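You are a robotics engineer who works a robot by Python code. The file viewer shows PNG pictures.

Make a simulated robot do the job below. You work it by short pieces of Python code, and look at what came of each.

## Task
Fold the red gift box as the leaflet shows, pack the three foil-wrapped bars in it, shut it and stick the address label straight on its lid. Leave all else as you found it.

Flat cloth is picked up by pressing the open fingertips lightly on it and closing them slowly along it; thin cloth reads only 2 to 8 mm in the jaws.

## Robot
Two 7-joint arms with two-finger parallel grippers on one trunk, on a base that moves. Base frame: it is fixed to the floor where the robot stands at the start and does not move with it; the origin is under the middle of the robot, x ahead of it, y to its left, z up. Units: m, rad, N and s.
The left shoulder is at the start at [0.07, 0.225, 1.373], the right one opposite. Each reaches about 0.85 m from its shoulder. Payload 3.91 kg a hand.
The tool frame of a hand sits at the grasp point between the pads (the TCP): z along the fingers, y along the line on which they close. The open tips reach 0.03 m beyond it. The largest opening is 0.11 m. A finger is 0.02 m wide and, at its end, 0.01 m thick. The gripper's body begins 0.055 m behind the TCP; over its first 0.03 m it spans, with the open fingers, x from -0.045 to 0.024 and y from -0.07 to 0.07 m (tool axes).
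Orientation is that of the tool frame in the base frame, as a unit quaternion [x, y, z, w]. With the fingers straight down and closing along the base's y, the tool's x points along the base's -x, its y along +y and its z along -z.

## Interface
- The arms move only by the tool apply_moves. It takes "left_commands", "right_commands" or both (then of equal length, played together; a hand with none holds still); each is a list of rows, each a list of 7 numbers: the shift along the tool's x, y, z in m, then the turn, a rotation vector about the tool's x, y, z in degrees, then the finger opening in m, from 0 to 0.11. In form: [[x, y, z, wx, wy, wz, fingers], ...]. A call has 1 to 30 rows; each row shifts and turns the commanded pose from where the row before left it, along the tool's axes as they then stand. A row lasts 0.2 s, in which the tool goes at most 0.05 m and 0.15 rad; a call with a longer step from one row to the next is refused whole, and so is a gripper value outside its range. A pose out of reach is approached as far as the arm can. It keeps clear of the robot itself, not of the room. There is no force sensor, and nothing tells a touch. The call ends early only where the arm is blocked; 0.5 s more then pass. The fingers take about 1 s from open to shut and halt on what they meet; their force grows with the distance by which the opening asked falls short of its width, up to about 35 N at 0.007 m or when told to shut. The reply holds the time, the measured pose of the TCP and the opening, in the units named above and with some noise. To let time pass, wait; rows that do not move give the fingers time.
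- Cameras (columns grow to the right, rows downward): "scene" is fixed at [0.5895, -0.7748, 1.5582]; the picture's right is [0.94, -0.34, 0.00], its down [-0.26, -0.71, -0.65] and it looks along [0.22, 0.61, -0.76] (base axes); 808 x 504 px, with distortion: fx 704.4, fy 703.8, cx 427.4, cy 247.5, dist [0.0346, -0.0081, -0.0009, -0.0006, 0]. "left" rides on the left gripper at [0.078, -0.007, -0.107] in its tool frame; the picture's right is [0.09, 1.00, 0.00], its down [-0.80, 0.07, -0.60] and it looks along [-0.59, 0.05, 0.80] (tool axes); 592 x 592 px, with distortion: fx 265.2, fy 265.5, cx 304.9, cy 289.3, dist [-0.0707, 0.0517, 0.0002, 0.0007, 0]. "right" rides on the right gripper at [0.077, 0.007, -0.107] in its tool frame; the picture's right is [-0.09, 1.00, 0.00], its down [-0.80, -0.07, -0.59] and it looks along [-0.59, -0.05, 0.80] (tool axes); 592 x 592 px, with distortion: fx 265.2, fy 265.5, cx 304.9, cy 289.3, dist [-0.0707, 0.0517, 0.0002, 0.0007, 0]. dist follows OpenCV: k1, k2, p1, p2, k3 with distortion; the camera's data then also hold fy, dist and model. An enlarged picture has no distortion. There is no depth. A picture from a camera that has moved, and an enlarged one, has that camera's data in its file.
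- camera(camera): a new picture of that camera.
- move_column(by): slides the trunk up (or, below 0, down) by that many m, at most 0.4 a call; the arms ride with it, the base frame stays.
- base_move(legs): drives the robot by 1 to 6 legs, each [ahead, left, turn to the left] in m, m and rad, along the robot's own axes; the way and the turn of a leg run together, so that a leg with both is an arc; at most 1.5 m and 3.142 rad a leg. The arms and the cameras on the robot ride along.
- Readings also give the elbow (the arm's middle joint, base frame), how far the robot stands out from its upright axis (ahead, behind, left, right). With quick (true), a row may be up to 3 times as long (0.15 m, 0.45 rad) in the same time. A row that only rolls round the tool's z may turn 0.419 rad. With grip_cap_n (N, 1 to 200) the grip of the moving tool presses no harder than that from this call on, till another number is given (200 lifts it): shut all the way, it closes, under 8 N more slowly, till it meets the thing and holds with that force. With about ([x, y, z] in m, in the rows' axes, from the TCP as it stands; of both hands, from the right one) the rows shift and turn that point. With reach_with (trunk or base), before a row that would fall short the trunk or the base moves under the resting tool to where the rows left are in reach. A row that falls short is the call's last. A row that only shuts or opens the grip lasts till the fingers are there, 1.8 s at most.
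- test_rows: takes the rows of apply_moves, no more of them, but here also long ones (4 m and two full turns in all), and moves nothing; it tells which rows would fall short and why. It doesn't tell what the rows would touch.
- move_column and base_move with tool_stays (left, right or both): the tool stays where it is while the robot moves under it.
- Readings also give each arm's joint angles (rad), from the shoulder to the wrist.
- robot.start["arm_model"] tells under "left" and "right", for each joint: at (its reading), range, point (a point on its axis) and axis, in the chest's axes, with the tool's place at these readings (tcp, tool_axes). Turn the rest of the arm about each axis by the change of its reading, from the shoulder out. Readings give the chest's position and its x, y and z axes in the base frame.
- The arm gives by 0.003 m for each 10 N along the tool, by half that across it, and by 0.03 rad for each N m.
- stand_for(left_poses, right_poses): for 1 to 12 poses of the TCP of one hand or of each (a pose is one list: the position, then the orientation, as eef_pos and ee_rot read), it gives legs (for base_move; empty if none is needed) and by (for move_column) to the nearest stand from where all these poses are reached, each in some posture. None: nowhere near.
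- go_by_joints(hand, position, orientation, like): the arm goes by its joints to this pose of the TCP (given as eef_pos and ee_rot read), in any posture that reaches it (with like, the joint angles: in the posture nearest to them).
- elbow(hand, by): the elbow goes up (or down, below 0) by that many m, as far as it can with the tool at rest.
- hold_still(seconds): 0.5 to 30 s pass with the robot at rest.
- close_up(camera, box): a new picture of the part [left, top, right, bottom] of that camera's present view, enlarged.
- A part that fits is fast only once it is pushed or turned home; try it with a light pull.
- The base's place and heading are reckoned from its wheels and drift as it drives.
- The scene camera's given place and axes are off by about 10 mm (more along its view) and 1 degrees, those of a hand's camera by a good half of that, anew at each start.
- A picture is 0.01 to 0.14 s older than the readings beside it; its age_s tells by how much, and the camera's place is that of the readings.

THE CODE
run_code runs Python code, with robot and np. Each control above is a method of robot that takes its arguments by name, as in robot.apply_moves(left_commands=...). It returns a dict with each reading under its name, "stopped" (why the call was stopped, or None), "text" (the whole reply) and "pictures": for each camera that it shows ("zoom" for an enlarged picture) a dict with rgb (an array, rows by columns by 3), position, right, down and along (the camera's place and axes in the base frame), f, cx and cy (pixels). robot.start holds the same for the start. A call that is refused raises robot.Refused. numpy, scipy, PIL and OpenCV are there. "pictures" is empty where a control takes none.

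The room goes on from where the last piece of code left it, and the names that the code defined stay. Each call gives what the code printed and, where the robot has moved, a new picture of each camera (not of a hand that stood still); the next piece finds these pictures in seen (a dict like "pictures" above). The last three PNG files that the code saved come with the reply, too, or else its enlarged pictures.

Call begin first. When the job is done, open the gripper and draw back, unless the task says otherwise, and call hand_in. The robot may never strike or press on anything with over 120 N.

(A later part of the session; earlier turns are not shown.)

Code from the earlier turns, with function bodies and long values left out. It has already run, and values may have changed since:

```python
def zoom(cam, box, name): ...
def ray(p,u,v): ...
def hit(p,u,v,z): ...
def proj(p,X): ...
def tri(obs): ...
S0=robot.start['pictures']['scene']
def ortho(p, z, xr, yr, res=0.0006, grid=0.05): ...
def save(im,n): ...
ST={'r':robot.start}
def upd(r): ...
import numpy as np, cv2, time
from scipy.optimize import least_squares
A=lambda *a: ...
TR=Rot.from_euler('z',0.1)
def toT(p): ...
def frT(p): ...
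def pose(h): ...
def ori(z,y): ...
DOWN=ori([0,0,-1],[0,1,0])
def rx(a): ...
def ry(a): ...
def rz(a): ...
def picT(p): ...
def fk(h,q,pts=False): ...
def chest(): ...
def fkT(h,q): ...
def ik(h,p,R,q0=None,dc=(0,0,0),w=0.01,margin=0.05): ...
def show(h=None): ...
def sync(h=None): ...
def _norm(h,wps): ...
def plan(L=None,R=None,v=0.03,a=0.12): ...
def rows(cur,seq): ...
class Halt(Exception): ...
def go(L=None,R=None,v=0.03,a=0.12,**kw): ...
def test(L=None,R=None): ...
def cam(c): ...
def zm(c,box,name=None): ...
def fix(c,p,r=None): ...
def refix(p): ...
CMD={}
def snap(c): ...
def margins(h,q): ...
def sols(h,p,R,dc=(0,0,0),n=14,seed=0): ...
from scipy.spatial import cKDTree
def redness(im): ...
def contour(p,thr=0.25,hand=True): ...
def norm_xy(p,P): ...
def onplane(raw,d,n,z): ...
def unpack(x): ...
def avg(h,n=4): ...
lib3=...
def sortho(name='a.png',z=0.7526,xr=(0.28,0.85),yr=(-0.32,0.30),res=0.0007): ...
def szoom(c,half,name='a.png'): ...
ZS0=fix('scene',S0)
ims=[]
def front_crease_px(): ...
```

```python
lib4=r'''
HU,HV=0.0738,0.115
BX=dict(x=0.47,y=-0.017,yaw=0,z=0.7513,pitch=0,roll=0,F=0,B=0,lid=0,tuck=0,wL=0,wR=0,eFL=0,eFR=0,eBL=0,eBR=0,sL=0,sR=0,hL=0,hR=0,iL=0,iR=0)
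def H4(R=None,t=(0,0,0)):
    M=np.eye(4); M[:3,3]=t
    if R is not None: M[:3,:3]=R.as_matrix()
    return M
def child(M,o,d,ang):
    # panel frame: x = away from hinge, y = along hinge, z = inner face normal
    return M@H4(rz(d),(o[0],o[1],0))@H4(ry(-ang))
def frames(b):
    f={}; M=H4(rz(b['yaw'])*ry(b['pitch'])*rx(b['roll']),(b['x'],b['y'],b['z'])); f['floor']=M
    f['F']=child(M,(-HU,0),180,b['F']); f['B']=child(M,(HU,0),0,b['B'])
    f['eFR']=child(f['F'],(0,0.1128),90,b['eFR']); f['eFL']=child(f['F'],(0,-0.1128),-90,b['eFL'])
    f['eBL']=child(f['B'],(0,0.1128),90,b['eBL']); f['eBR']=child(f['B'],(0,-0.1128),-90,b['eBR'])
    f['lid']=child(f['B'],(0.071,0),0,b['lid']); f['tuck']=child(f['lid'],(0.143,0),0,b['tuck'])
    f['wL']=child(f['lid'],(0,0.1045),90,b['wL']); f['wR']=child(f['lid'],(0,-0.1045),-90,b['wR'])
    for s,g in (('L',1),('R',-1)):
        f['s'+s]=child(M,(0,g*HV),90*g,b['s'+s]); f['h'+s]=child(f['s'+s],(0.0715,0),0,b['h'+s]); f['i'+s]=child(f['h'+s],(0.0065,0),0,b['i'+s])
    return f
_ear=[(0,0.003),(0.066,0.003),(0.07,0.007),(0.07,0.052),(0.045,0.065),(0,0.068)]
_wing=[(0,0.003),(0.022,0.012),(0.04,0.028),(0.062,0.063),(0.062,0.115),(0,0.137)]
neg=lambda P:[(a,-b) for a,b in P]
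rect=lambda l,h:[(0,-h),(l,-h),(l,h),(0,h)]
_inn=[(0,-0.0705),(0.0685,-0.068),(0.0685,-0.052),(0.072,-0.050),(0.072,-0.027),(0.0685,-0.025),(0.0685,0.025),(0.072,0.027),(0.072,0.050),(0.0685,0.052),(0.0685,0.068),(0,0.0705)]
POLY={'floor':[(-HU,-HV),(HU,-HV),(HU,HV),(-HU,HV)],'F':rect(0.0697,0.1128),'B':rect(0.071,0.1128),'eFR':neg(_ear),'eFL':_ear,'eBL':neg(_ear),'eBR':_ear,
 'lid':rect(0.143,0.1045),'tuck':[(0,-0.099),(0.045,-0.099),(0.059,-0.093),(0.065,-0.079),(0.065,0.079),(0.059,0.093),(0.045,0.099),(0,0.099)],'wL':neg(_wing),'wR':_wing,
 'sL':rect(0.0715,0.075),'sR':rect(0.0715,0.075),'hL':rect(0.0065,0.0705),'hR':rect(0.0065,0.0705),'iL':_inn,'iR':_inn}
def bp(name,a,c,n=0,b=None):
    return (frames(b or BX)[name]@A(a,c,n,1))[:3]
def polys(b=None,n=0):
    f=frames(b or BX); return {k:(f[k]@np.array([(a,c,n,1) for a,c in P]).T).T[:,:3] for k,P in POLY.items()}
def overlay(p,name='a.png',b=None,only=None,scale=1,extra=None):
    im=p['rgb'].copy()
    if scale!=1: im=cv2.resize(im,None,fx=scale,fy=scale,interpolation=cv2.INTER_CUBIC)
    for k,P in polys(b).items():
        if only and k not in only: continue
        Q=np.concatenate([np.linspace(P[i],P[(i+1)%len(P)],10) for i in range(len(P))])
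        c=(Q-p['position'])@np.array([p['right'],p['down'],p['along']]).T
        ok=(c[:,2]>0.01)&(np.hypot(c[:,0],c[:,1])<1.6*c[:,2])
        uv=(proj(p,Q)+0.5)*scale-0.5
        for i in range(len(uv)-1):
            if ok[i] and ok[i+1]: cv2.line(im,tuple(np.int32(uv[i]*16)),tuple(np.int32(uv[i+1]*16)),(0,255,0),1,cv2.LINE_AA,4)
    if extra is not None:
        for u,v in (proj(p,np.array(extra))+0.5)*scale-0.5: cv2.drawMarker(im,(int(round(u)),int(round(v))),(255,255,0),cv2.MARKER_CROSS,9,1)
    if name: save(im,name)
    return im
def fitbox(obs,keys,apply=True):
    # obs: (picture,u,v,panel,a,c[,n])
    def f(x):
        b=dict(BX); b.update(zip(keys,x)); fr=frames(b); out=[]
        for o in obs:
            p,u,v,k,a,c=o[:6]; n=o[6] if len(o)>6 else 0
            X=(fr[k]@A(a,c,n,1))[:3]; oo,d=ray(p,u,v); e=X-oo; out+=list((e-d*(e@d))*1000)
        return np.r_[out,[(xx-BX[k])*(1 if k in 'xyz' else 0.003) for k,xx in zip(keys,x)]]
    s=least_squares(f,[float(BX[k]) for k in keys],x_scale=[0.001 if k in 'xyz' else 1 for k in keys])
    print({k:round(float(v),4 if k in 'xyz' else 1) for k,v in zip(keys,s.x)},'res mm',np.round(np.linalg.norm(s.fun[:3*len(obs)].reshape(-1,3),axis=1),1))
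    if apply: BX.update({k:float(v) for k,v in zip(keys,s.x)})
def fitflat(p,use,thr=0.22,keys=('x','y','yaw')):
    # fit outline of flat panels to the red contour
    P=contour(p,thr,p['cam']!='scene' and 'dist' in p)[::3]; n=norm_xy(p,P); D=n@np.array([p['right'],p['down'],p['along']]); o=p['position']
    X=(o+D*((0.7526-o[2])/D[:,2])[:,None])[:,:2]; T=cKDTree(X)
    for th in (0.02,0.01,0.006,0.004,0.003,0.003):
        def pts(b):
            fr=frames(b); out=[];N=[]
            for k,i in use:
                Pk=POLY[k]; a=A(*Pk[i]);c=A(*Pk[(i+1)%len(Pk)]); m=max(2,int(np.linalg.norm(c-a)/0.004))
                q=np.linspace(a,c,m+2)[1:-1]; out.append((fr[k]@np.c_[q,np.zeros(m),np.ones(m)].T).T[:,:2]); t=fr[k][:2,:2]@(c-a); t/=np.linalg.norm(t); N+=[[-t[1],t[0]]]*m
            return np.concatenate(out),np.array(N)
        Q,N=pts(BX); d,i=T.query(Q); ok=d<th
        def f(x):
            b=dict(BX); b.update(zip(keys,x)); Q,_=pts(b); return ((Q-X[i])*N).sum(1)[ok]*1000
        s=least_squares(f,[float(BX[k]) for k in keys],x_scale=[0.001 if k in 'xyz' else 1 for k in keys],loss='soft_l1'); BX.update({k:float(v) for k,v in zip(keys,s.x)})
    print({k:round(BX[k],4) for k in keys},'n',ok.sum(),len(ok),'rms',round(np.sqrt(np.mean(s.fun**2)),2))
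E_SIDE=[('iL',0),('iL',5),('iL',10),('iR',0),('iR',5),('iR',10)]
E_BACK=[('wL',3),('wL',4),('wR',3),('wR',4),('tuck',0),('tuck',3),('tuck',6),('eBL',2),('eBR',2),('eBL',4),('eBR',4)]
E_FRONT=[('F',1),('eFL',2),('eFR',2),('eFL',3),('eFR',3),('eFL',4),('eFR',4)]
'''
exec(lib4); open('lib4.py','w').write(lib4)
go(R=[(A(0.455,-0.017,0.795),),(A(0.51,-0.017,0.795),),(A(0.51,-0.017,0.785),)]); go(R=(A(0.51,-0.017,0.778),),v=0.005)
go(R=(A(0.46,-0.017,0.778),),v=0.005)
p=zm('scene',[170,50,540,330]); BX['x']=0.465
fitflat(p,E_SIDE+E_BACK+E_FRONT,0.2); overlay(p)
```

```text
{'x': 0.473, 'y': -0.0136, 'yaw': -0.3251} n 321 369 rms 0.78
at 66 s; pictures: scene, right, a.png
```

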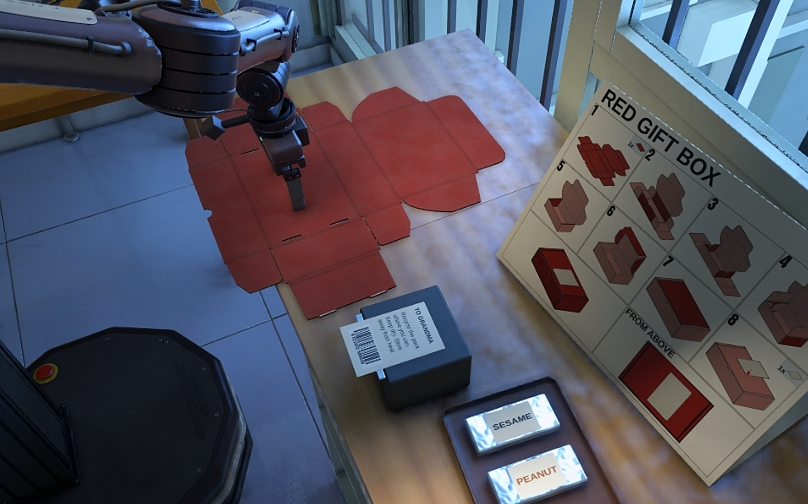

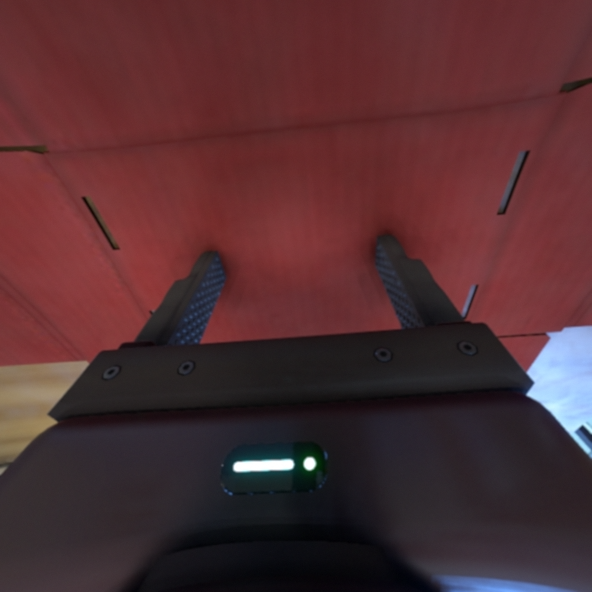

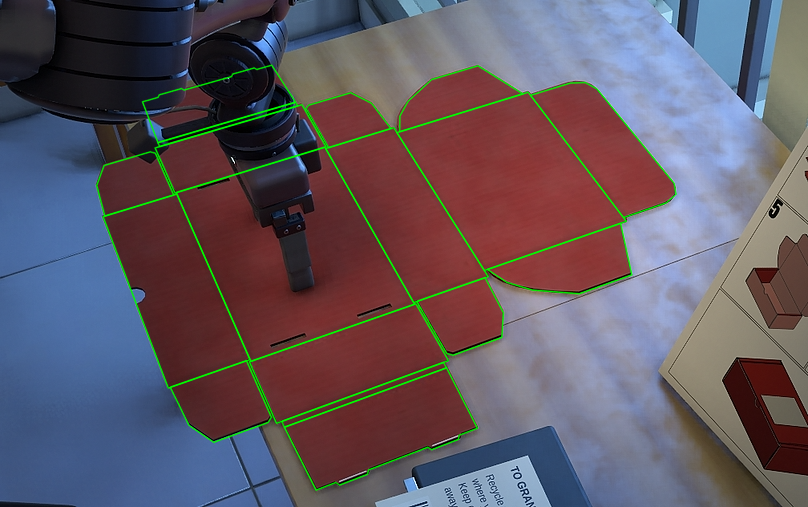

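```python
lib5=r'''
def hboxes(h,w):
    s=-0.007 if h=='left' else 0.007
    B={'body':([-0.045,-0.07,-0.085],[0.024,0.07,-0.055]),'body2':([-0.05,-0.06,-0.125],[0.03,0.06,-0.085]),'wrist':([-0.045,-0.045,-0.235],[0.045,0.045,-0.125]),
       'cam':([0.064,s-0.02,-0.138],[0.108,s+0.02,-0.095]),'brk':([0.03,s-0.012,-0.165],[0.095,s+0.012,-0.125])}
    for n,g in (('P',1),('M',-1)):
        a,b=sorted([g*w/2,g*(w/2+0.01)]); B['tip'+n]=([-0.01,a,0.003],[0.01,b,0.03])
        a,b=sorted([g*w/2,g*(w/2+0.016)]); B['fin'+n]=([-0.01,a,-0.055],[0.01,b,0.003])
    return {k:(np.array(a),np.array(b)) for k,(a,b) in B.items()}
def bsurf(lo,hi,st=0.008):
    g=[np.linspace(lo[i],hi[i],max(2,int(np.ceil((hi[i]-lo[i])/st))+1)) for i in range(3)]
    P=np.stack(np.meshgrid(*g,indexing='ij'),-1).reshape(-1,3)
    return P[(np.isclose(P,lo)|np.isclose(P,hi)).any(1)]
def sdbox(P,lo,hi):
    q=np.abs(P-(lo+hi)/2)-(hi-lo)/2
    return np.linalg.norm(np.maximum(q,0),axis=1)+np.minimum(q.max(1),0)
def hdist(h,S,P):
    Q=S[1].inv().apply(P-S[0]); return {k:sdbox(Q,*b).min() for k,b in hboxes(h,S[2]).items()}
def hpts(h,S):
    return {k:S[1].apply(bsurf(*b))+S[0] for k,b in hboxes(h,S[2]).items()}
_PP={}
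for k,P in POLY.items():
    P=np.array(P); g=np.stack(np.meshgrid(np.arange(P[:,0].min(),P[:,0].max(),0.005),np.arange(P[:,1].min(),P[:,1].max(),0.005)),-1).reshape(-1,2)
    g=g[[cv2.pointPolygonTest(np.float32(P*1000),(float(a*1000),float(b*1000)),False)>=0 for a,b in g]]
    e=np.concatenate([np.linspace(P[i],P[(i+1)%len(P)],int(np.linalg.norm(P[i]-P[(i+1)%len(P)])/0.003)+2) for i in range(len(P))])
    g=np.concatenate([g,e]); _PP[k]=np.c_[g,np.zeros(len(g)),np.ones(len(g))]
OBST={'table':(A(0.383,-1.0,0.72),A(0.947,0.259,0.75)),'printer':(A(0.44,-0.48,0.75),A(0.60,-0.33,0.85)),'table2':(A(-0.5,0.42,0.70),A(0.52,1.2,0.77))}
def clear(h,S,b=None,th=0.006,other=None,skip=()):
    out=[]; f=frames(b or BX)
    for k,P in _PP.items():
        if k in skip: continue
        d=hdist(h,S,(P@f[k].T)[:,:3]); m=min(d,key=d.get)
        if d[m]-0.0013<th: out.append('%s-%s %.0f'%(m,k,(d[m]-0.0013)*1000))
    HP=hpts(h,S)
    for o,bb in OBST.items():
        d={k:sdbox(P,*bb).min() for k,P in HP.items()}; m=min(d,key=d.get)
        if d[m]<th: out.append('%s-%s %.0f'%(m,o,d[m]*1000))
    if other is not None:
        oh='left' if h=='right' else 'right'; best=(1,'')
        for k,P in HP.items():
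            d=hdist(oh,other,P); m=min(d,key=d.get)
            if d[m]<best[0]: best=(d[m],k+'/'+m)
        if best[0]<0.02: out.append('HAND %s %.0f'%(best[1],best[0]*1000))
    return out
def drawhand(im,p,h,S=None):
    if S is None: S=list(pose(h))+[ST['r'][h+'_gripper_width']]
    for k,(lo,hi) in hboxes(h,S[2]).items():
        C=np.array([[(lo,hi)[i][0],(lo,hi)[j][1],(lo,hi)[l][2]] for i in (0,1) for j in (0,1) for l in (0,1)])
        uv=proj(p,S[1].apply(C)+S[0])
        for a in range(8):
            for c in (1,2,4):
                if not a&c: cv2.line(im,tuple(np.int32(uv[a])),tuple(np.int32(uv[a|c])),(255,255,0),1,cv2.LINE_AA)
    return im
def tipS(tip,R,w=0.0,off=(0,0,0.03)): return (np.array(tip,float)-R.apply(np.array(off,float)),R,w)
def track(h,seq,q=None,dc=(0,0,0)):
    q=np.array(ST['r'][h+'_joint angles']) if q is None else q
    for s in seq:
        q,e,er=ik(h,s[0],s[1],q,dc,w=0.02,margin=0.02); q,e,er=ik(h,s[0],s[1],q,dc,w=0.005,margin=0.02)
    return q,e,er
'''
exec(lib5); open('lib5.py','w').write(lib5)
p=szoom(A(0.45,-0.017,0.87),0.14,None); im=p['rgb'].copy(); save(np.vstack([p['rgb'],drawhand(im,p,'right')]),'a.png')
p=cam('left'); save(np.hstack([p['rgb'],drawhand(p['rgb'].copy(),p,'right')]),'b.png')
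```

```text
at 66 s; pictures: a.png, b.png
```

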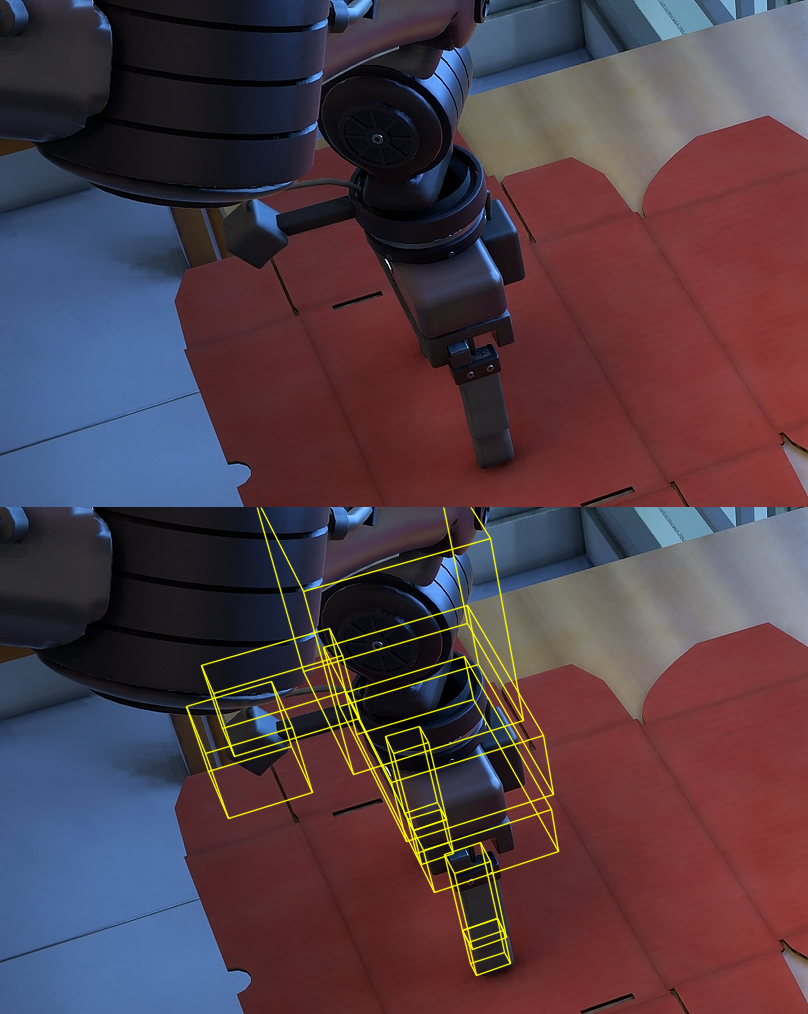

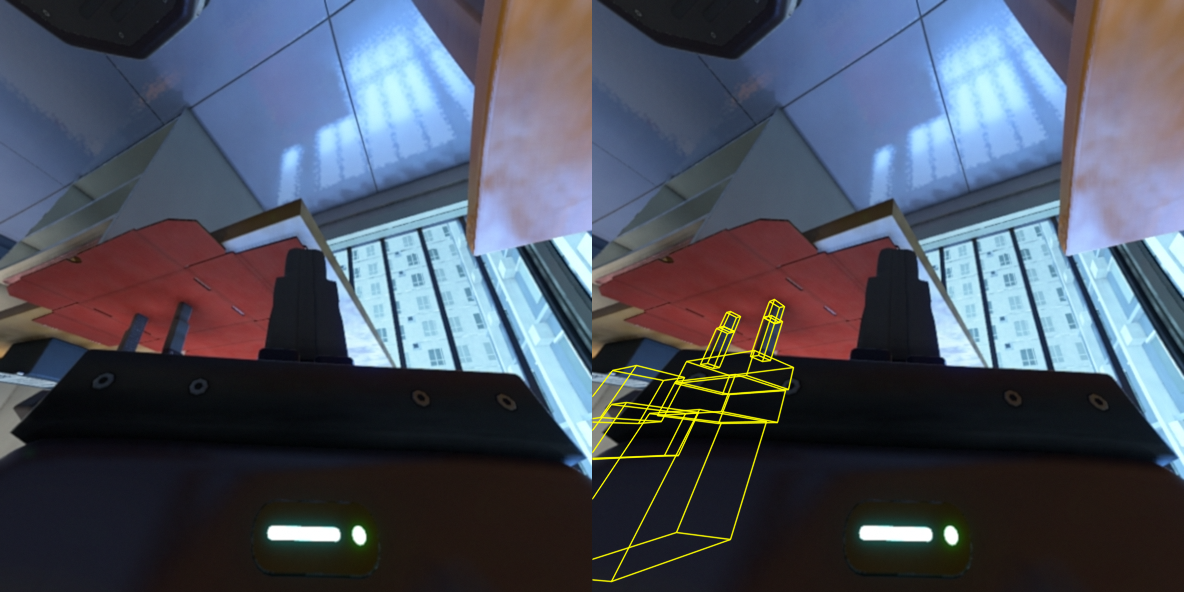

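```python
lib6=r'''
def slant(yaw,down,roll=0):
    # fingers point along heading yaw (0 = +x), 'down' degrees below horizontal; roll 0 = camera on the under/near side
    return rz(yaw)*ry(-(90-down))*DOWN*rz(roll)
def touch(name,ang,a,c,R,w=0.0,side=-1,gap=0.0,b=None,finger=None):
    # pose with the leading fingertip corner on the panel's outer (side=-1) or inner (+1) face at (a,c)
    bb=dict(b or BX)
    if ang is not None: bb[name]=ang
    M=frames(bb)[name]; n=M[:3,2]*(-side)
    ys=(-w/2-0.01,w/2+0.01) if finger is None else (finger*w/2,finger*(w/2+0.01))
    V=np.array([[x,y,0.03] for x in (-0.01,0.01) for y in ys]); s=R.apply(V)@n
    mid=R.apply(V.mean(0)); X=(M@A(a,c,side*(0.0013+gap),1))[:3]
    return (X-mid-n*(s.max()-mid@n),R,w)
def hold(h,x,y,R=DOWN,w=0.0,press=0.004,z=0.7526):
    V=np.array([[a,c,0.03] for a in (-0.01,0.01) for c in (-w/2-0.01,w/2+0.01)]); W=R.apply(V); m=W.mean(0)
    return (A(x-m[0],y-m[1],z-press-W[:,2].min()),R,w)
def up(S,dz): return (S[0]+A(0,0,dz),S[1],S[2])
def sh(S,d): return (S[0]+np.array(d,float),S[1],S[2])
def back(S,d): return (S[0]-S[1].apply([0,0,d]),S[1],S[2])
def wb(**k):
    b=dict(BX); b.update(k); return b
'''
exec(lib6); open('lib6.py','w').write(lib6)
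_s=lib5.replace("'cam':([0.064,s-0.02,-0.138],[0.108,s+0.02,-0.095]),'brk':([0.03,s-0.012,-0.165],[0.095,s+0.012,-0.125])","'cam':([0.066,s-0.016,-0.137],[0.106,s+0.016,-0.096]),'brk':([0.03,s-0.01,-0.145],[0.09,s+0.01,-0.118])")
exec(_s); open('lib5.py','w').write(_s)
RF=slant(-15,35)
HR=hold('right',0.475,-0.05,DOWN,0.05)
pathF=[tipS(A(0.28,0.085,0.71),RF),tipS(A(0.353,0.06,0.71),RF),tipS(A(0.353,0.06,0.745),RF)]+[touch('F',a,0.043,-0.074,RF) for a in (35,50,65,80,95,110)]
for s,a in zip(pathF,(0,0,15,35,50,65,80,95,110)): print(a,s[0],clear('left',s,wb(F=a),other=HR))
test(L=[tipS(A(0.28,0.12,0.82),RF)]+pathF)
```

```text
0 [0.2563 0.0914 0.7272] []
0 [0.3293 0.0664 0.7272] []
15 [0.3293 0.0664 0.7622] ['finP-F -5']
35 [0.3334 0.0674 0.7828] ['finP-F -1']
50 [0.3384 0.0674 0.7932] ['tipP-F 0']
65 [0.3467 0.0674 0.8024] ['tipP-F 1']
80 [0.3579 0.0673 0.809 ] ['tipP-F 0']
95 [0.371  0.0672 0.8121] ['tipP-F 1']
110 [0.3848 0.0671 0.811 ] ['tipP-F 1']
left hand would fall short: row 1, 2, 3, 4, 5, 6, 7, 8, 9, 10, 11 (row 1: the arm would meet the robot's body; short by 0.096 m and 0.332 rad; another posture of the arm reaches the last pose; with reach_with the robot looks for a place from which the rows are in reach)
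at 66 s; pictures: scene
```

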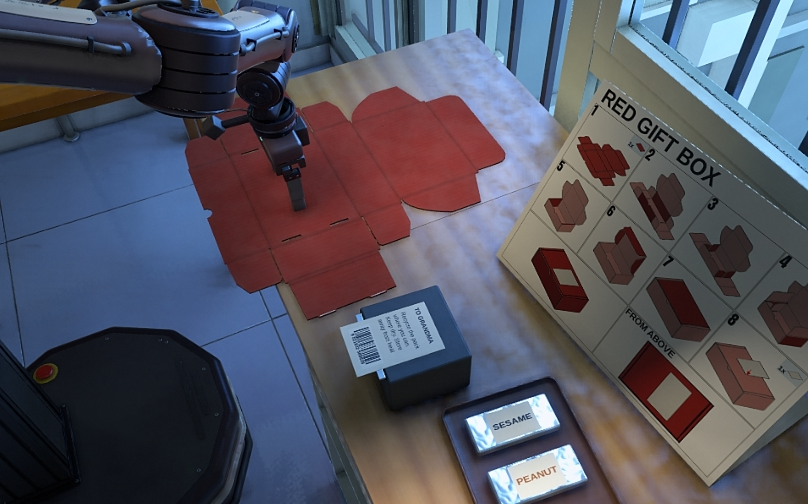

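```python
def ps(h,S,n=12,k=4,dc=(0,0,0)):
    s=sols(h,S[0],S[1],dc,n=n)
    for m,q,e in s[:k]: print(round(m,2),np.round(q,2),np.round(e,2))
    if not s: print('none')
    return s
for S in (tipS(A(0.28,0.12,0.82),RF),pathF[0],pathF[-1]):
    ps('left',S); print()
show('left')
print(ST['r']['text'])
```

```text
0.4 [-0.46  0.85 -1.13  2.11  0.92 -0.29  0.29] [-0.02  0.44  1.1 ]
0.39 [-0.2   0.9  -1.44  2.09  1.08 -0.36  0.36] [0.03 0.45 1.09]
0.39 [-0.71  0.72 -0.82  2.13  0.72 -0.22  0.19] [-0.08  0.41  1.1 ]
0.3 [-0.85  0.6  -0.64  2.14  0.57 -0.18  0.11] [-0.11  0.39  1.11]

0.68 [-0.41  0.55 -1.07  1.65  0.78 -0.13  0.37] [-0.03  0.37  1.04]
0.53 [-0.23  0.61 -1.34  1.63  0.94 -0.23  0.49] [0.01 0.38 1.04]
0.53 [-0.63  0.4  -0.75  1.68  0.55 -0.01  0.18] [-0.09  0.33  1.05]
0.44 [-0.1   0.63 -1.51  1.61  1.02 -0.3   0.56] [0.04 0.39 1.04]

0.67 [-0.1   0.59 -1.1   1.85  0.68 -0.51  0.39] [0.05 0.38 1.03]
0.66 [ 0.14  0.67 -1.4   1.83  0.8  -0.61  0.55] [0.11 0.4  1.05]
0.65 [-0.31  0.45 -0.83  1.86  0.54 -0.43  0.21] [-0.    0.34  1.02]
0.64 [ 0.21  0.68 -1.48  1.83  0.83 -0.63  0.59] [0.12 0.4  1.05]

left p=[0.3306 0.2999 0.8788] z=[ 0.298 -0.174 -0.939] y=[ 0.499  0.867 -0.003] w=0.0001 q=[-0.27 -0.18  0.23  2.16  1.35 -1.73 -2.13] el=[0.01 0.18 1.  ] err(mm)=[ 0.6 -0.1 -1.2] rot=[-0.2 -0.1  0.1]
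time_s: 65.6
left_eef_pos: [0.4836, 0.3609, 0.8788]
left_ee_rot: [0.206, 0.963, -0.038, 0.171]
left_gripper_width: 0.0001
left_joint angles: [-0.274, -0.175, 0.23, 2.161, 1.349, -1.726, -2.133]
left_elbow: [0.1736, 0.2049, 1.0016]
right_eef_pos: [0.6474, 0.0599, 0.7844]
right_ee_rot: [-0.048, 0.999, 0.0, 0.005]
right_gripper_width: 0.0901
right_joint angles: [1.206, 0.136, -1.883, 1.164, -1.093, -0.206, 2.615]
right_elbow: [0.5569, -0.1826, 1.1781]
right joints allow a turn about the tool's z of: [2.793, -6.109]
trunk travel left (down, up): [-0.787, 0.153]
robot x, y, heading: [0.1846, 0.0295, 0.1]
stands out: [0.533, 0.265, 0.378, 0.323]
chest position: [0.1875, 0.0305, 1.2907]
chest axes: [[0.9948, 0.1016, -0.0028], [-0.1016, 0.9948, -0.0006], [0.0027, 0.0008, 1.0]]
at 66 s; pictures: none, as the robot has not moved
```

```python
lib7=r'''
def joints(h,S,like=None):
    kw={} if like is None else {'like':[float(x) for x in like]}
    r=upd(robot.go_by_joints(hand=h,position=[float(x) for x in frT(S[0])],orientation=[float(x) for x in (TR*S[1]).as_quat()],**kw))
    CMD[h]=[np.array(S[0]),S[1],CMD[h][2]]; show(h)
    if np.linalg.norm(pose(h)[0]-S[0])>0.006: print(r['text']); sync(h); raise Halt()
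'''
exec(lib7); open('lib7.py','w').write(lib7)
S=tipS(A(0.29,0.22,0.88),RF); s=ps('left',S,k=2)
q,e,er=ik('left',S[0],S[1],A(-0.2,0.9,-1.3,2.1,1.0,-0.36,0.36),w=0.003);print(q,e,er)
joints('left',S,q)
go(R=[up(CMD['right'],0.015),up(HR,0.015),up(HR,0.006)]); go(R=HR,v=0.005)
test(L=[tipS(A(0.28,0.12,0.82),RF)]+pathF)
```

```text
0.19 [ 0.34  1.36 -2.    2.32  1.12 -0.34  0.64] [0.09 0.52 1.21]
0.18 [-0.08  1.38 -1.54  2.33  1.04 -0.31  0.61] [0.06 0.52 1.21]
[-0.2741  1.3725 -1.3382  2.3314  1.0023 -0.2989  0.6009] 9.31586609728411e-07 0.0
left p=[0.2654 0.2257 0.8973] z=[ 0.793 -0.21  -0.572] y=[ 0.256  0.967 -0.001] w=0.0001 q=[-0.36  1.37 -1.26  2.33  1.01 -0.28  0.59] el=[0.05 0.51 1.22] err(mm)=[-0.9 -0.6  0.1] rot=[-0.1 -0.1  0.2]
every row is in reach
at 72 s; pictures: scene, right, left
```

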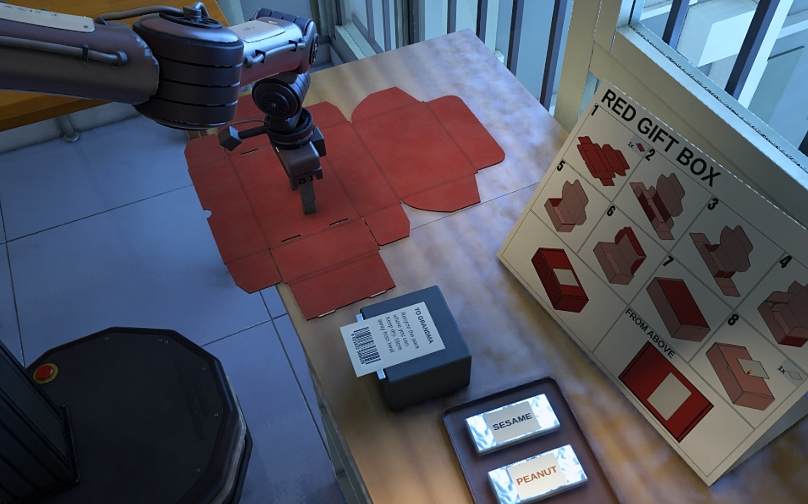

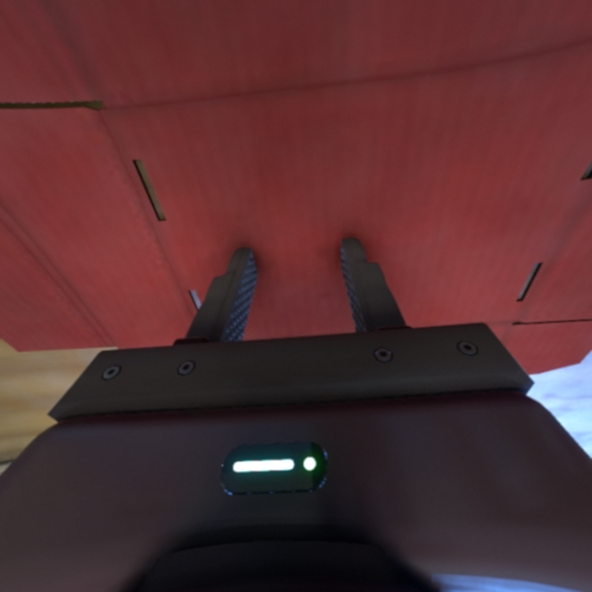

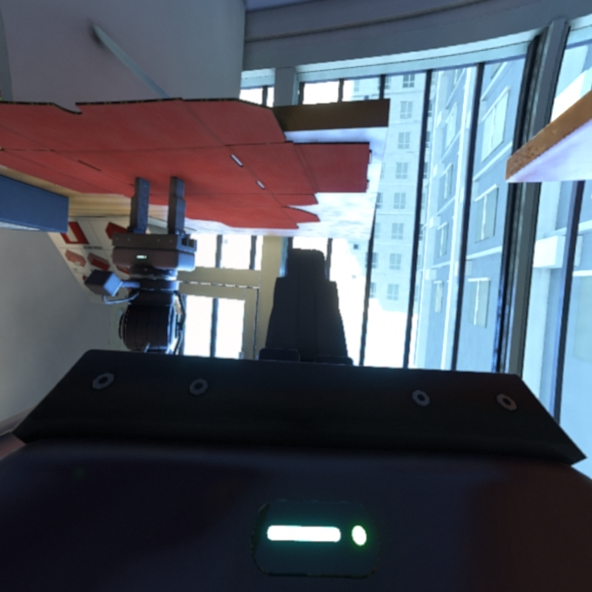

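```python
go(L=[tipS(A(0.28,0.12,0.82),RF),pathF[0]]); go(L=pathF[1],v=0.02); show('left')
go(L=pathF[2:6],v=0.008); show()
BX['F']=65
p=szoom(A(0.42,-0.01,0.78),0.15,None); overlay(p,'a.png')
```

```text
left p=[0.33   0.0633 0.7263] z=[ 0.793 -0.21  -0.572] y=[ 0.256  0.967 -0.001] w=0.0001 q=[-0.11  0.52 -1.26  1.56  0.81 -0.31  0.5 ] el=[0.04 0.36 1.02] err(mm)=[ 0.7 -3.1 -0.9] rot=[-0.1 -0.1  0.2]
left p=[0.3458 0.0691 0.7987] z=[ 0.787 -0.207 -0.581] y=[0.255 0.967 0.   ] w=0.0001 q=[-0.1   0.64 -1.25  1.85  0.83 -0.48  0.4 ] el=[0.05 0.39 1.04] err(mm)=[-0.9  1.8 -3.7] rot=[0.1 0.5 0.2]
right p=[ 0.4794 -0.0502  0.7856] z=[ 0.     0.002 -1.   ] y=[0.016 1.    0.002] w=0.0501 q=[ 1.21  0.21 -1.87  1.16 -1.09 -0.18  2.55] el=[ 0.35 -0.27  1.18] err(mm)=[ 4.4 -0.2  7. ] rot=[ 0.1 -0.  -0.9]
at 79 s; pictures: scene, left, a.png
```

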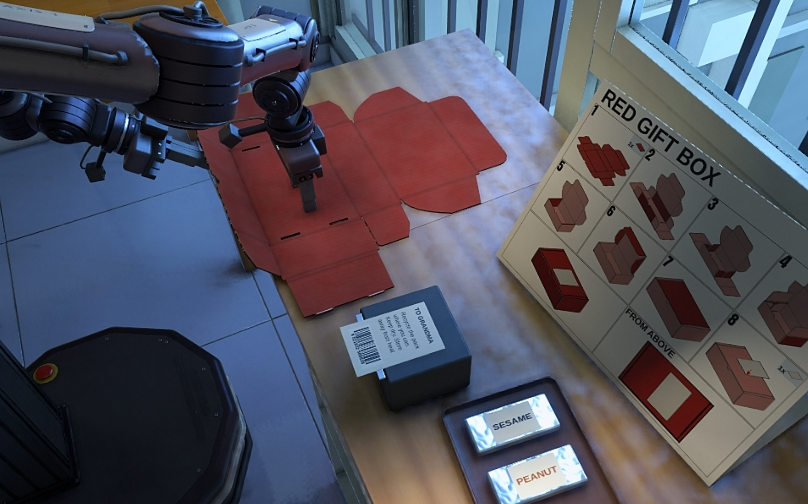

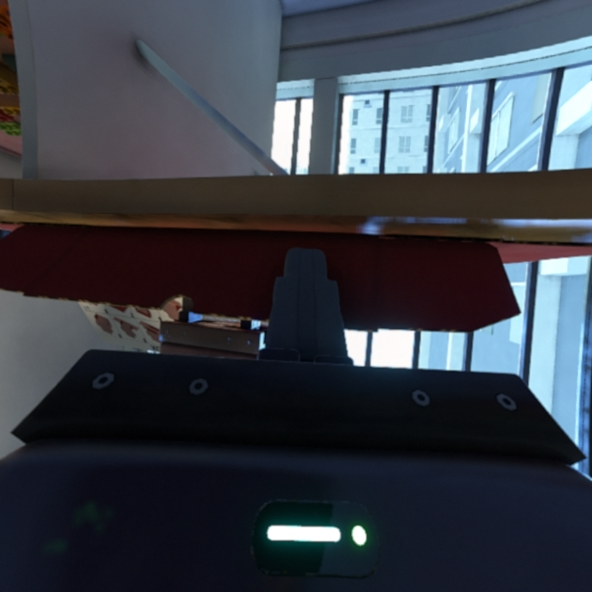

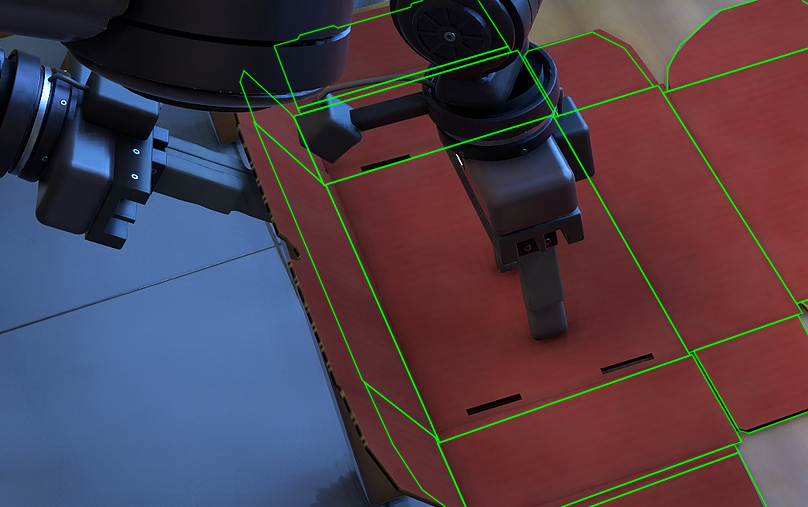

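```python
p1=szoom(A(0.42,-0.08,0.77),0.10,'a.png'); c1=cam('right')
go(L=[sh(CMD['left'],(-0.02,0,-0.02)),sh(CMD['left'],(-0.08,0,-0.03))],v=0.01); show()
p2=szoom(A(0.42,-0.08,0.77),0.10,'b.png'); c2=cam('right'); save(np.hstack([c1['rgb'][:360],c2['rgb'][:360]]),'c.png')
```

```text
left p=[0.2666 0.0678 0.7732] z=[ 0.792 -0.213 -0.572] y=[ 0.258  0.966 -0.002] w=0.0001 q=[-0.22  0.62 -1.36  1.79  0.99 -0.31  0.37] el=[0.02 0.38 1.04] err(mm)=[-0.1  0.5  0.8] rot=[-0.1 -0.1  0. ]
right p=[ 0.4778 -0.0491  0.7842] z=[ 0.004 -0.    -1.   ] y=[ 0.004  1.    -0.   ] w=0.0501 q=[ 1.21  0.21 -1.87  1.16 -1.08 -0.18  2.54] el=[ 0.35 -0.27  1.18] err(mm)=[2.8 0.9 5.6] rot=[-0.  -0.2 -0.2]
at 81 s; pictures: scene, left, a.png, b.png, c.png
```

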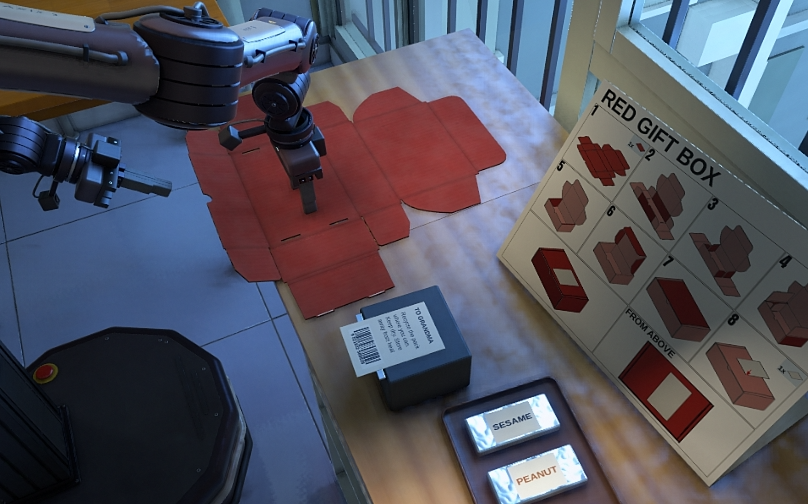

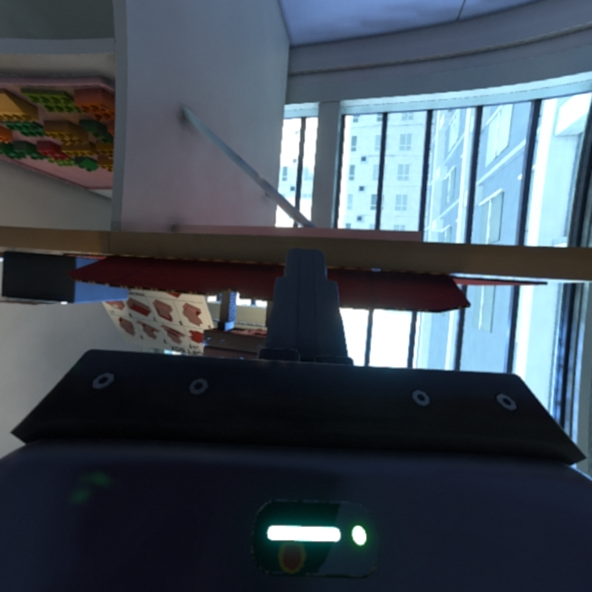

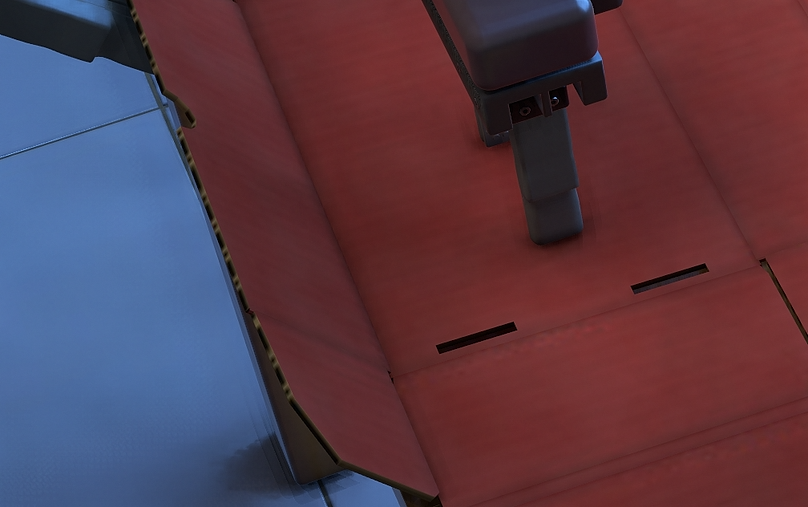

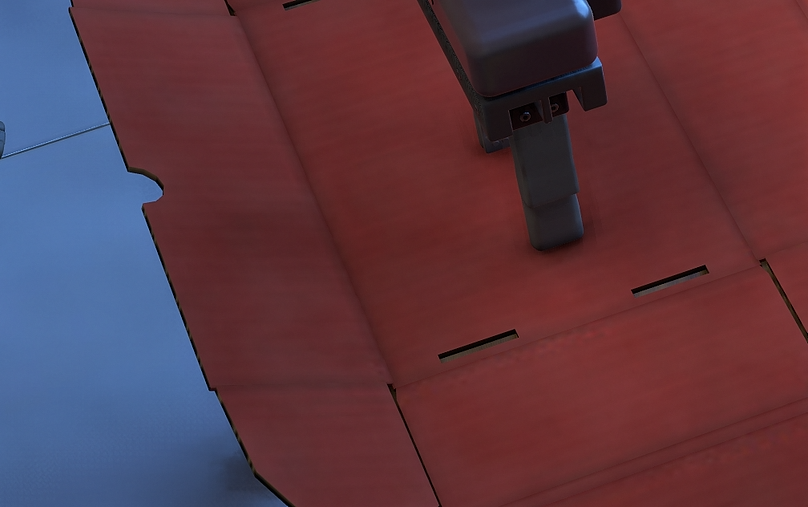

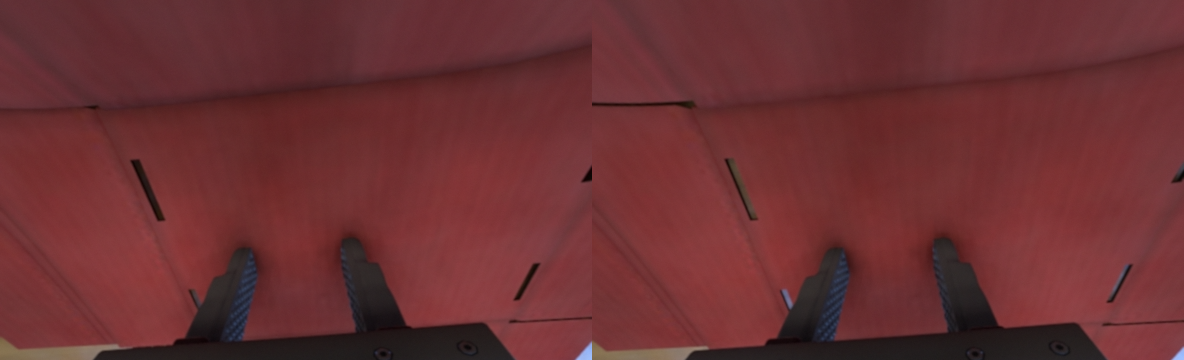

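```python
BX['F']=20
fitbox([(p2,210,389,'F',0.0697,0.1128),(p2,72,8,'F',0.0697,-0.1128),(p2,389,384,'F',0,0.1128),(p2,762,261,'B',0,-0.1128),(p2,233,14,'F',0,-0.1128)],['x','y','yaw','F'])
fitbox([(p1,246,310,'F',0.0697,0.1128),(p1,389,373,'F',0,0.1128),(p1,762,260,'B',0,-0.1128)],['x','y','z','pitch','F'],apply=False)
```

```text
{'x': 0.4741, 'y': -0.0115, 'yaw': -1.0, 'F': 24.8} res mm [0.2 0.8 1.3 2.1 1.7]
{'x': 0.4726, 'y': -0.0232, 'z': 0.7671, 'pitch': 2.6, 'F': 50.3} res mm [0.1 0.2 0.1]
at 81 s; pictures: none, as the robot has not moved
```

```python
pathF=[touch('F',a,0.048,-0.074,RF,gap=g) for a,g in ((25,0.012),(35,0),(50,0),(65,0),(80,0),(95,0),(110,0),(120,0))]
for s,a in zip(pathF,(25,35,50,65,80,95,110,120)): print(a,s[0],clear('left',s,wb(F=a),other=CMD['right']))
go(L=[sh(pathF[0],(-0.04,0,0)),pathF[0]],v=0.015)
go(L=pathF[1:5],v=0.008); show()
go(L=pathF[5:],v=0.008); show()
p1=szoom(A(0.43,-0.08,0.78),0.10,'a.png')
go(L=[pathF[5],sh(pathF[4],(-0.02,0,0)),sh(pathF[4],(-0.07,0.02,0.04))],v=0.012)
p2=szoom(A(0.43,-0.08,0.78),0.10,'b.png')
```

```text
25 [0.3241 0.071  0.767 ] []
35 [0.3313 0.0709 0.7857] ['tipP-F -0']
50 [0.3372 0.0708 0.7971] ['tipP-F 0']
65 [0.3466 0.0706 0.8069] ['tipP-F 1']
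80 [0.359  0.0704 0.8139] ['tipP-F 0']
95 [0.3735 0.0701 0.8171] ['tipP-F 1']
110 [0.3886 0.0699 0.8157] ['tipP-F 1']
120 [0.3982 0.0697 0.8121] ['tipP-F 0']
left p=[0.3573 0.0706 0.8127] z=[ 0.787 -0.205 -0.582] y=[0.252 0.968 0.001] w=0.0001 q=[-0.07  0.65 -1.24  1.89  0.81 -0.52  0.4 ] el=[0.06 0.39 1.04] err(mm)=[-1.7  0.2 -1.2] rot=[0.2 0.6 0.4]
right p=[ 0.4791 -0.0491  0.7853] z=[ 0.002  0.004 -1.   ] y=[0.012 1.    0.004] w=0.0501 q=[ 1.21  0.21 -1.87  1.17 -1.09 -0.18  2.55] el=[ 0.35 -0.27  1.18] err(mm)=[4.1 0.9 6.7] rot=[ 0.2 -0.1 -0.7]
left p=[0.3972 0.0692 0.8133] z=[ 0.796 -0.213 -0.566] y=[ 0.257  0.967 -0.002] w=0.0001 q=[-0.01  0.63 -1.18  1.84  0.7  -0.55  0.46] el=[0.07 0.39 1.04] err(mm)=[-1.  -0.5  1.2] rot=[-0.2 -0.5  0.1]
right p=[ 0.48   -0.0507  0.7837] z=[ 0.004 -0.    -1.   ] y=[ 0.006  1.    -0.   ] w=0.0501 q=[ 1.21  0.21 -1.87  1.16 -1.08 -0.18  2.54] el=[ 0.35 -0.27  1.18] err(mm)=[ 5.  -0.7  5.1] rot=[-0.  -0.2 -0.3]
at 89 s; pictures: scene, left, a.png, b.png
```

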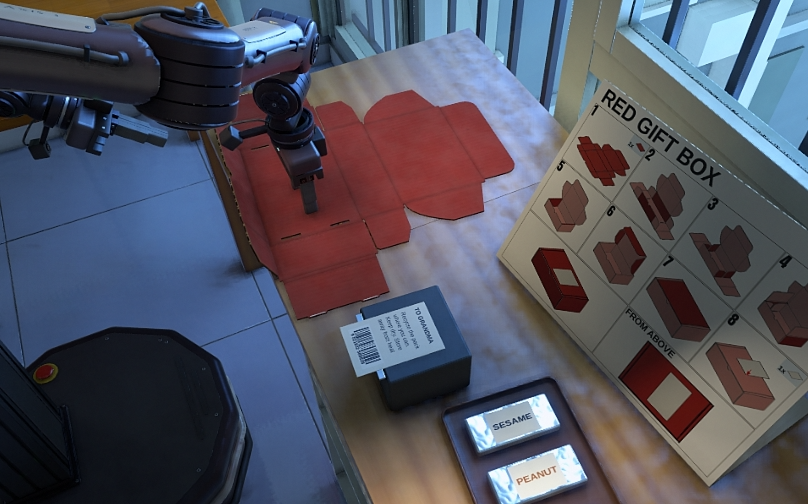

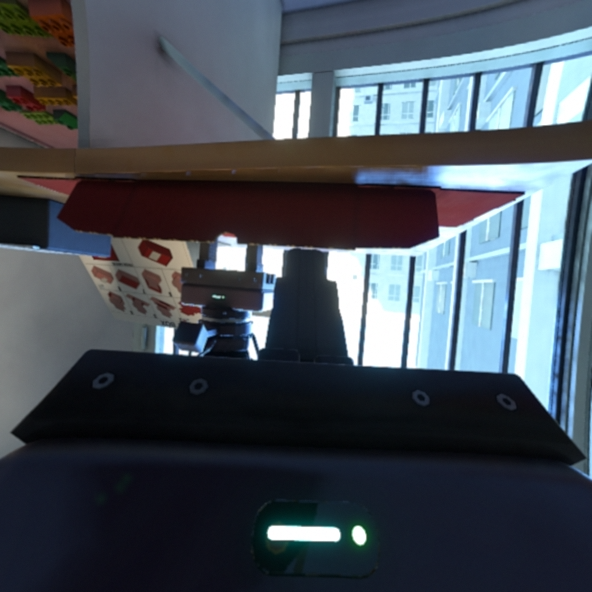

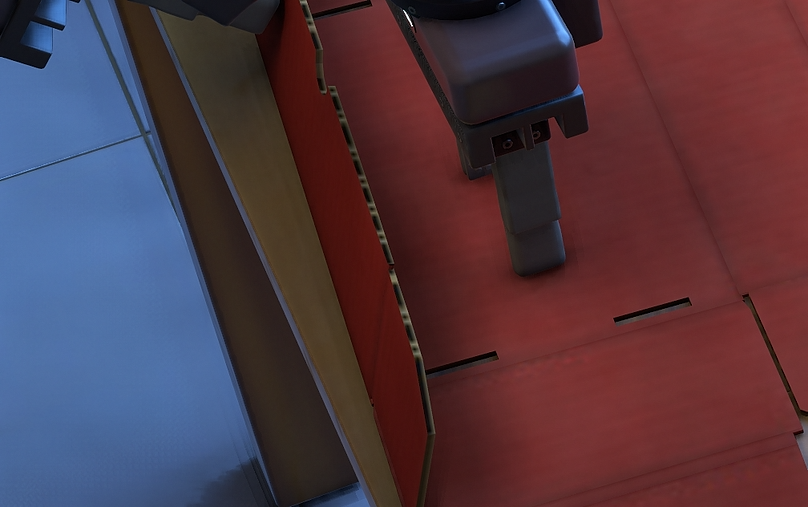

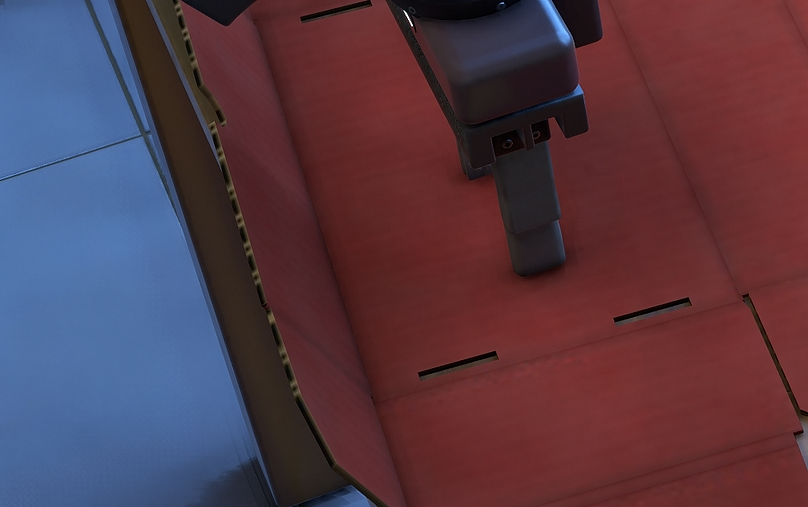

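```python
p=zm('scene',[170,50,540,330]); BX['yaw']=-5;BX['x']=0.477
fitflat(p,E_SIDE+E_BACK,0.2); BX['F']=70
fitbox([(p2,266,305,'F',0.0697,0.1128),(p2,213,124,'F',0.0697,0.011),(p2,373,399,'F',0,0.1128)],['F'])
fitbox([(p1,392,266,'F',0.0697,0.1128),(p1,331,88,'F',0.0697,0.011)],['F'],apply=False)
overlay(p)
```

```text
{'x': 0.4816, 'y': -0.0141, 'yaw': -4.9988} n 218 255 rms 0.63
{'F': 67.9} res mm [1.1 0.4 1.8]
{'F': 106.6} res mm [1.4 0.8]
at 89 s; pictures: a.png
```

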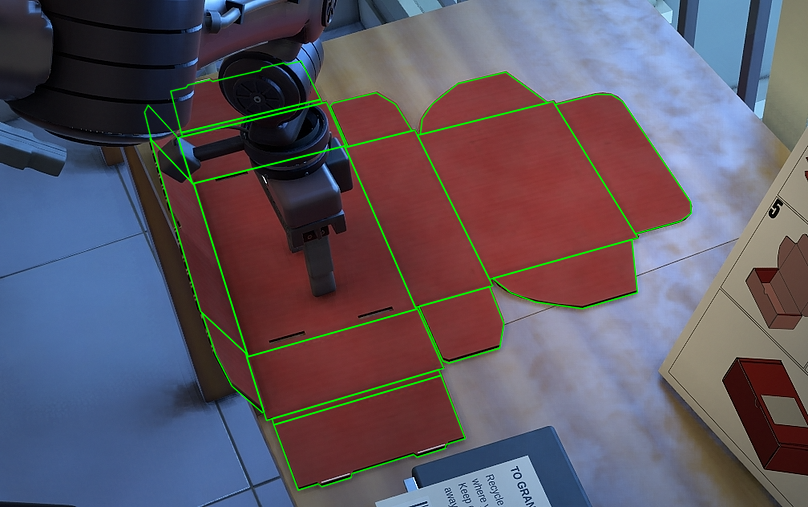

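```python
lib8=r'''
def grip(name,a,c,ang,flip=1,w=0.0,b=None,n=0.0):
    # fingertips' end centre at panel point (a,c); fingers point in the panel plane at angle ang from the panel's -x toward its +y
    M=frames(b or BX)[name]; t=np.radians(ang); z=M[:3,:3]@A(-np.cos(t),np.sin(t),0); R=ori(z,flip*M[:3,2])
    return tipS((M@A(a,c,n,1))[:3],R,w)
def chain(h,seq,dc=(0,0,0),n=10,verbose=True,q0=None):
    # best posture to follow a list of poses
    best=[]
    starts=[q for m,q,e in sols(h,seq[0][0],seq[0][1],dc,n=n)] if q0 is None else [q0]
    for q in starts:
        Q=[];bad=0
        for s in seq:
            q,e,er=ik(h,s[0],s[1],q,dc,w=0.01,margin=0.1); Q.append(q); bad=max(bad,e+er*0.1)
        best.append((round(bad,3),-min(margins(h,q).min() for q in Q)-0.3*min(min(q[1] for q in Q),0.3),Q))
    best.sort(key=lambda t:t[:2])
    if not best:
        if verbose: print('no start'); 
        return None
    if verbose: print('bad',best[0][0],'margin %.2f'%min(margins(h,q).min() for q in best[0][2]),np.round(best[0][2][0],2),np.round(best[0][2][-1],2))
    return best[0][2]
'''
exec(lib8); open('lib8.py','w').write(lib8)
# front wall by the right hand (panel +y = robot's right)
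for tilt in (-20,-35):
  for flip in (1,-1):
    seq=[grip('F',0.025,0.0,tilt,flip,b=wb(F=a)) for a in (68,85,100,115,131)]
    print(tilt,flip,seq[0][1].as_matrix()[:,0],clear('right',seq[-1],wb(F=131),skip=('F',)))
    chain('right',seq,n=6)
# back wall by the left ear
for yaw,x in ((0,0.45),(20,0.46)):
  for flip in (1,-1):
    bs=[wb(x=x,y=0,yaw=yaw,F=88,B=a,eBL=e) for a,e in ((0,40),(25,35),(50,20),(75,5),(100,0),(131,0))]
    seq=[grip('eBL',0.02,-0.035,25,flip,b=b) for b in bs]
    print(yaw,flip,seq[0][1].as_matrix()[:,0],[clear('left',s,b,skip=('eBL',)) for s,b in zip(seq,bs)])
    for dc in ((0,0,-0.05),(0.08,0,-0.05)): chain('left',seq,dc,n=6)
```

```text
-20 1 [-0.0458  0.9473  0.3171] []
bad 0.0 margin 0.10 [ 0.44  0.64 -1.25  1.82 -0.44 -0.84 -2.9 ] [ 1.18 -0.1  -2.34  0.49 -0.97  1.15 -2.13]
-20 -1 [ 0.0458 -0.9473 -0.3171] []
bad 0.0 margin 0.21 [ 1.    0.61 -1.89  1.82 -0.39 -0.73  0.74] [ 1.2  -0.07 -2.35  0.56 -0.89  1.14  1.09]
-35 1 [-0.1427  0.8348  0.5318] ['body-floor 5']
bad 0.0 margin 0.10 [ 1.34  0.51 -2.47  1.8   0.18 -0.41 -2.31] [ 1.24  0.21 -2.32  0.9  -0.32  1.04 -1.66]
-35 -1 [ 0.1427 -0.8348 -0.5318] ['cam-eFR 1']
bad 0.0 margin 0.51 [ 0.95  0.74 -1.93  1.8  -0.07 -0.4   0.49] [ 1.14  0.18 -2.05  0.75 -0.82  0.98  1.06]
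0 1 [ 0.9063 -0.3237 -0.2717] [['body-table 4'], [], [], [], [], ['body-iL -14', 'body-table -14']]
no start
bad 0.0 margin 0.17 [ 1.28  0.38 -2.26  0.77 -0.58  1.25 -0.99] [ 1.14  0.92 -2.4   1.5   0.65  0.57 -2.8 ]
0 -1 [-0.9063  0.3237  0.2717] [['body-table -2'], [], [], [], [], ['body-iL -5', 'body-table -8']]
no start
bad 0.0 margin 0.38 [ 1.24  0.32 -2.18  0.65 -0.84  1.26  1.92] [ 1.03  0.99 -2.19  1.52  0.48  0.61  0.23]
20 1 [ 0.9624  0.0058 -0.2717] [['tipM-table 4'], [], [], [], [], ['body-iL -14', 'body-table -11']]
bad 0.0 margin 0.12 [ 1.14  0.54 -1.83  0.75 -0.84  1.02 -1.07] [ 0.81  1.03 -1.95  1.6   0.54  0.31 -2.88]
bad 0.0 margin 0.10 [ 1.41  0.74 -2.47  1.32  0.07  0.88 -0.41] [ 1.02  1.   -2.47  1.73  0.89  0.19 -2.89]
20 -1 [-0.9624 -0.0058  0.2717] [['tipP-table 4'], [], [], [], [], ['body-iL -5', 'body-table 3']]
bad 0.0 margin 0.61 [ 1.13  0.53 -1.82  0.74 -0.86  1.02  2.06] [ 0.8   1.03 -1.93  1.6   0.53  0.31  0.25]
bad 0.0 margin 0.66 [ 1.03  0.84 -1.68  1.23 -0.78  0.77  2.13] [ 0.63  1.14 -1.91  1.77  0.59  0.3   0.09]
at 89 s; pictures: none, as the robot has not moved
```

```python
go(L=tipS(A(0.30,0.24,0.88),RF))
G=lambda a,w=0.0: grip('F',0.028,0.015,-27,-1,w,b=wb(F=a))
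for a in (68,100,131,136): print(a,clear('right',G(a),wb(F=a),skip=('F',),other=CMD['left']))
pre=back(G(68,0.04),0.07)
go(R=[up(CMD['right'],0.02),(A(0.45,-0.06,0.90),DOWN,0.04)])
test(R=[pre,G(68,0.04),G(100),G(131)])
go(R=[up(pre,0.02),pre]); go(R=G(68,0.04),v=0.015); show('right')
p=szoom(A(0.40,-0.03,0.80),0.10,'a.png')
```

```text
68 []
100 []
131 []
136 []
every row is in reach
right p=[ 0.3872 -0.0342  0.8022] z=[ 0.37   0.423 -0.827] y=[-0.924  0.078 -0.374] w=0.0406 q=[ 1.16  0.66 -2.14  1.87 -0.14 -0.57  0.71] el=[ 0.29 -0.4   1.18] err(mm)=[2.1 0.1 0.2] rot=[-0.1  0.1  0.1]
at 97 s; pictures: scene, right, left, a.png
```

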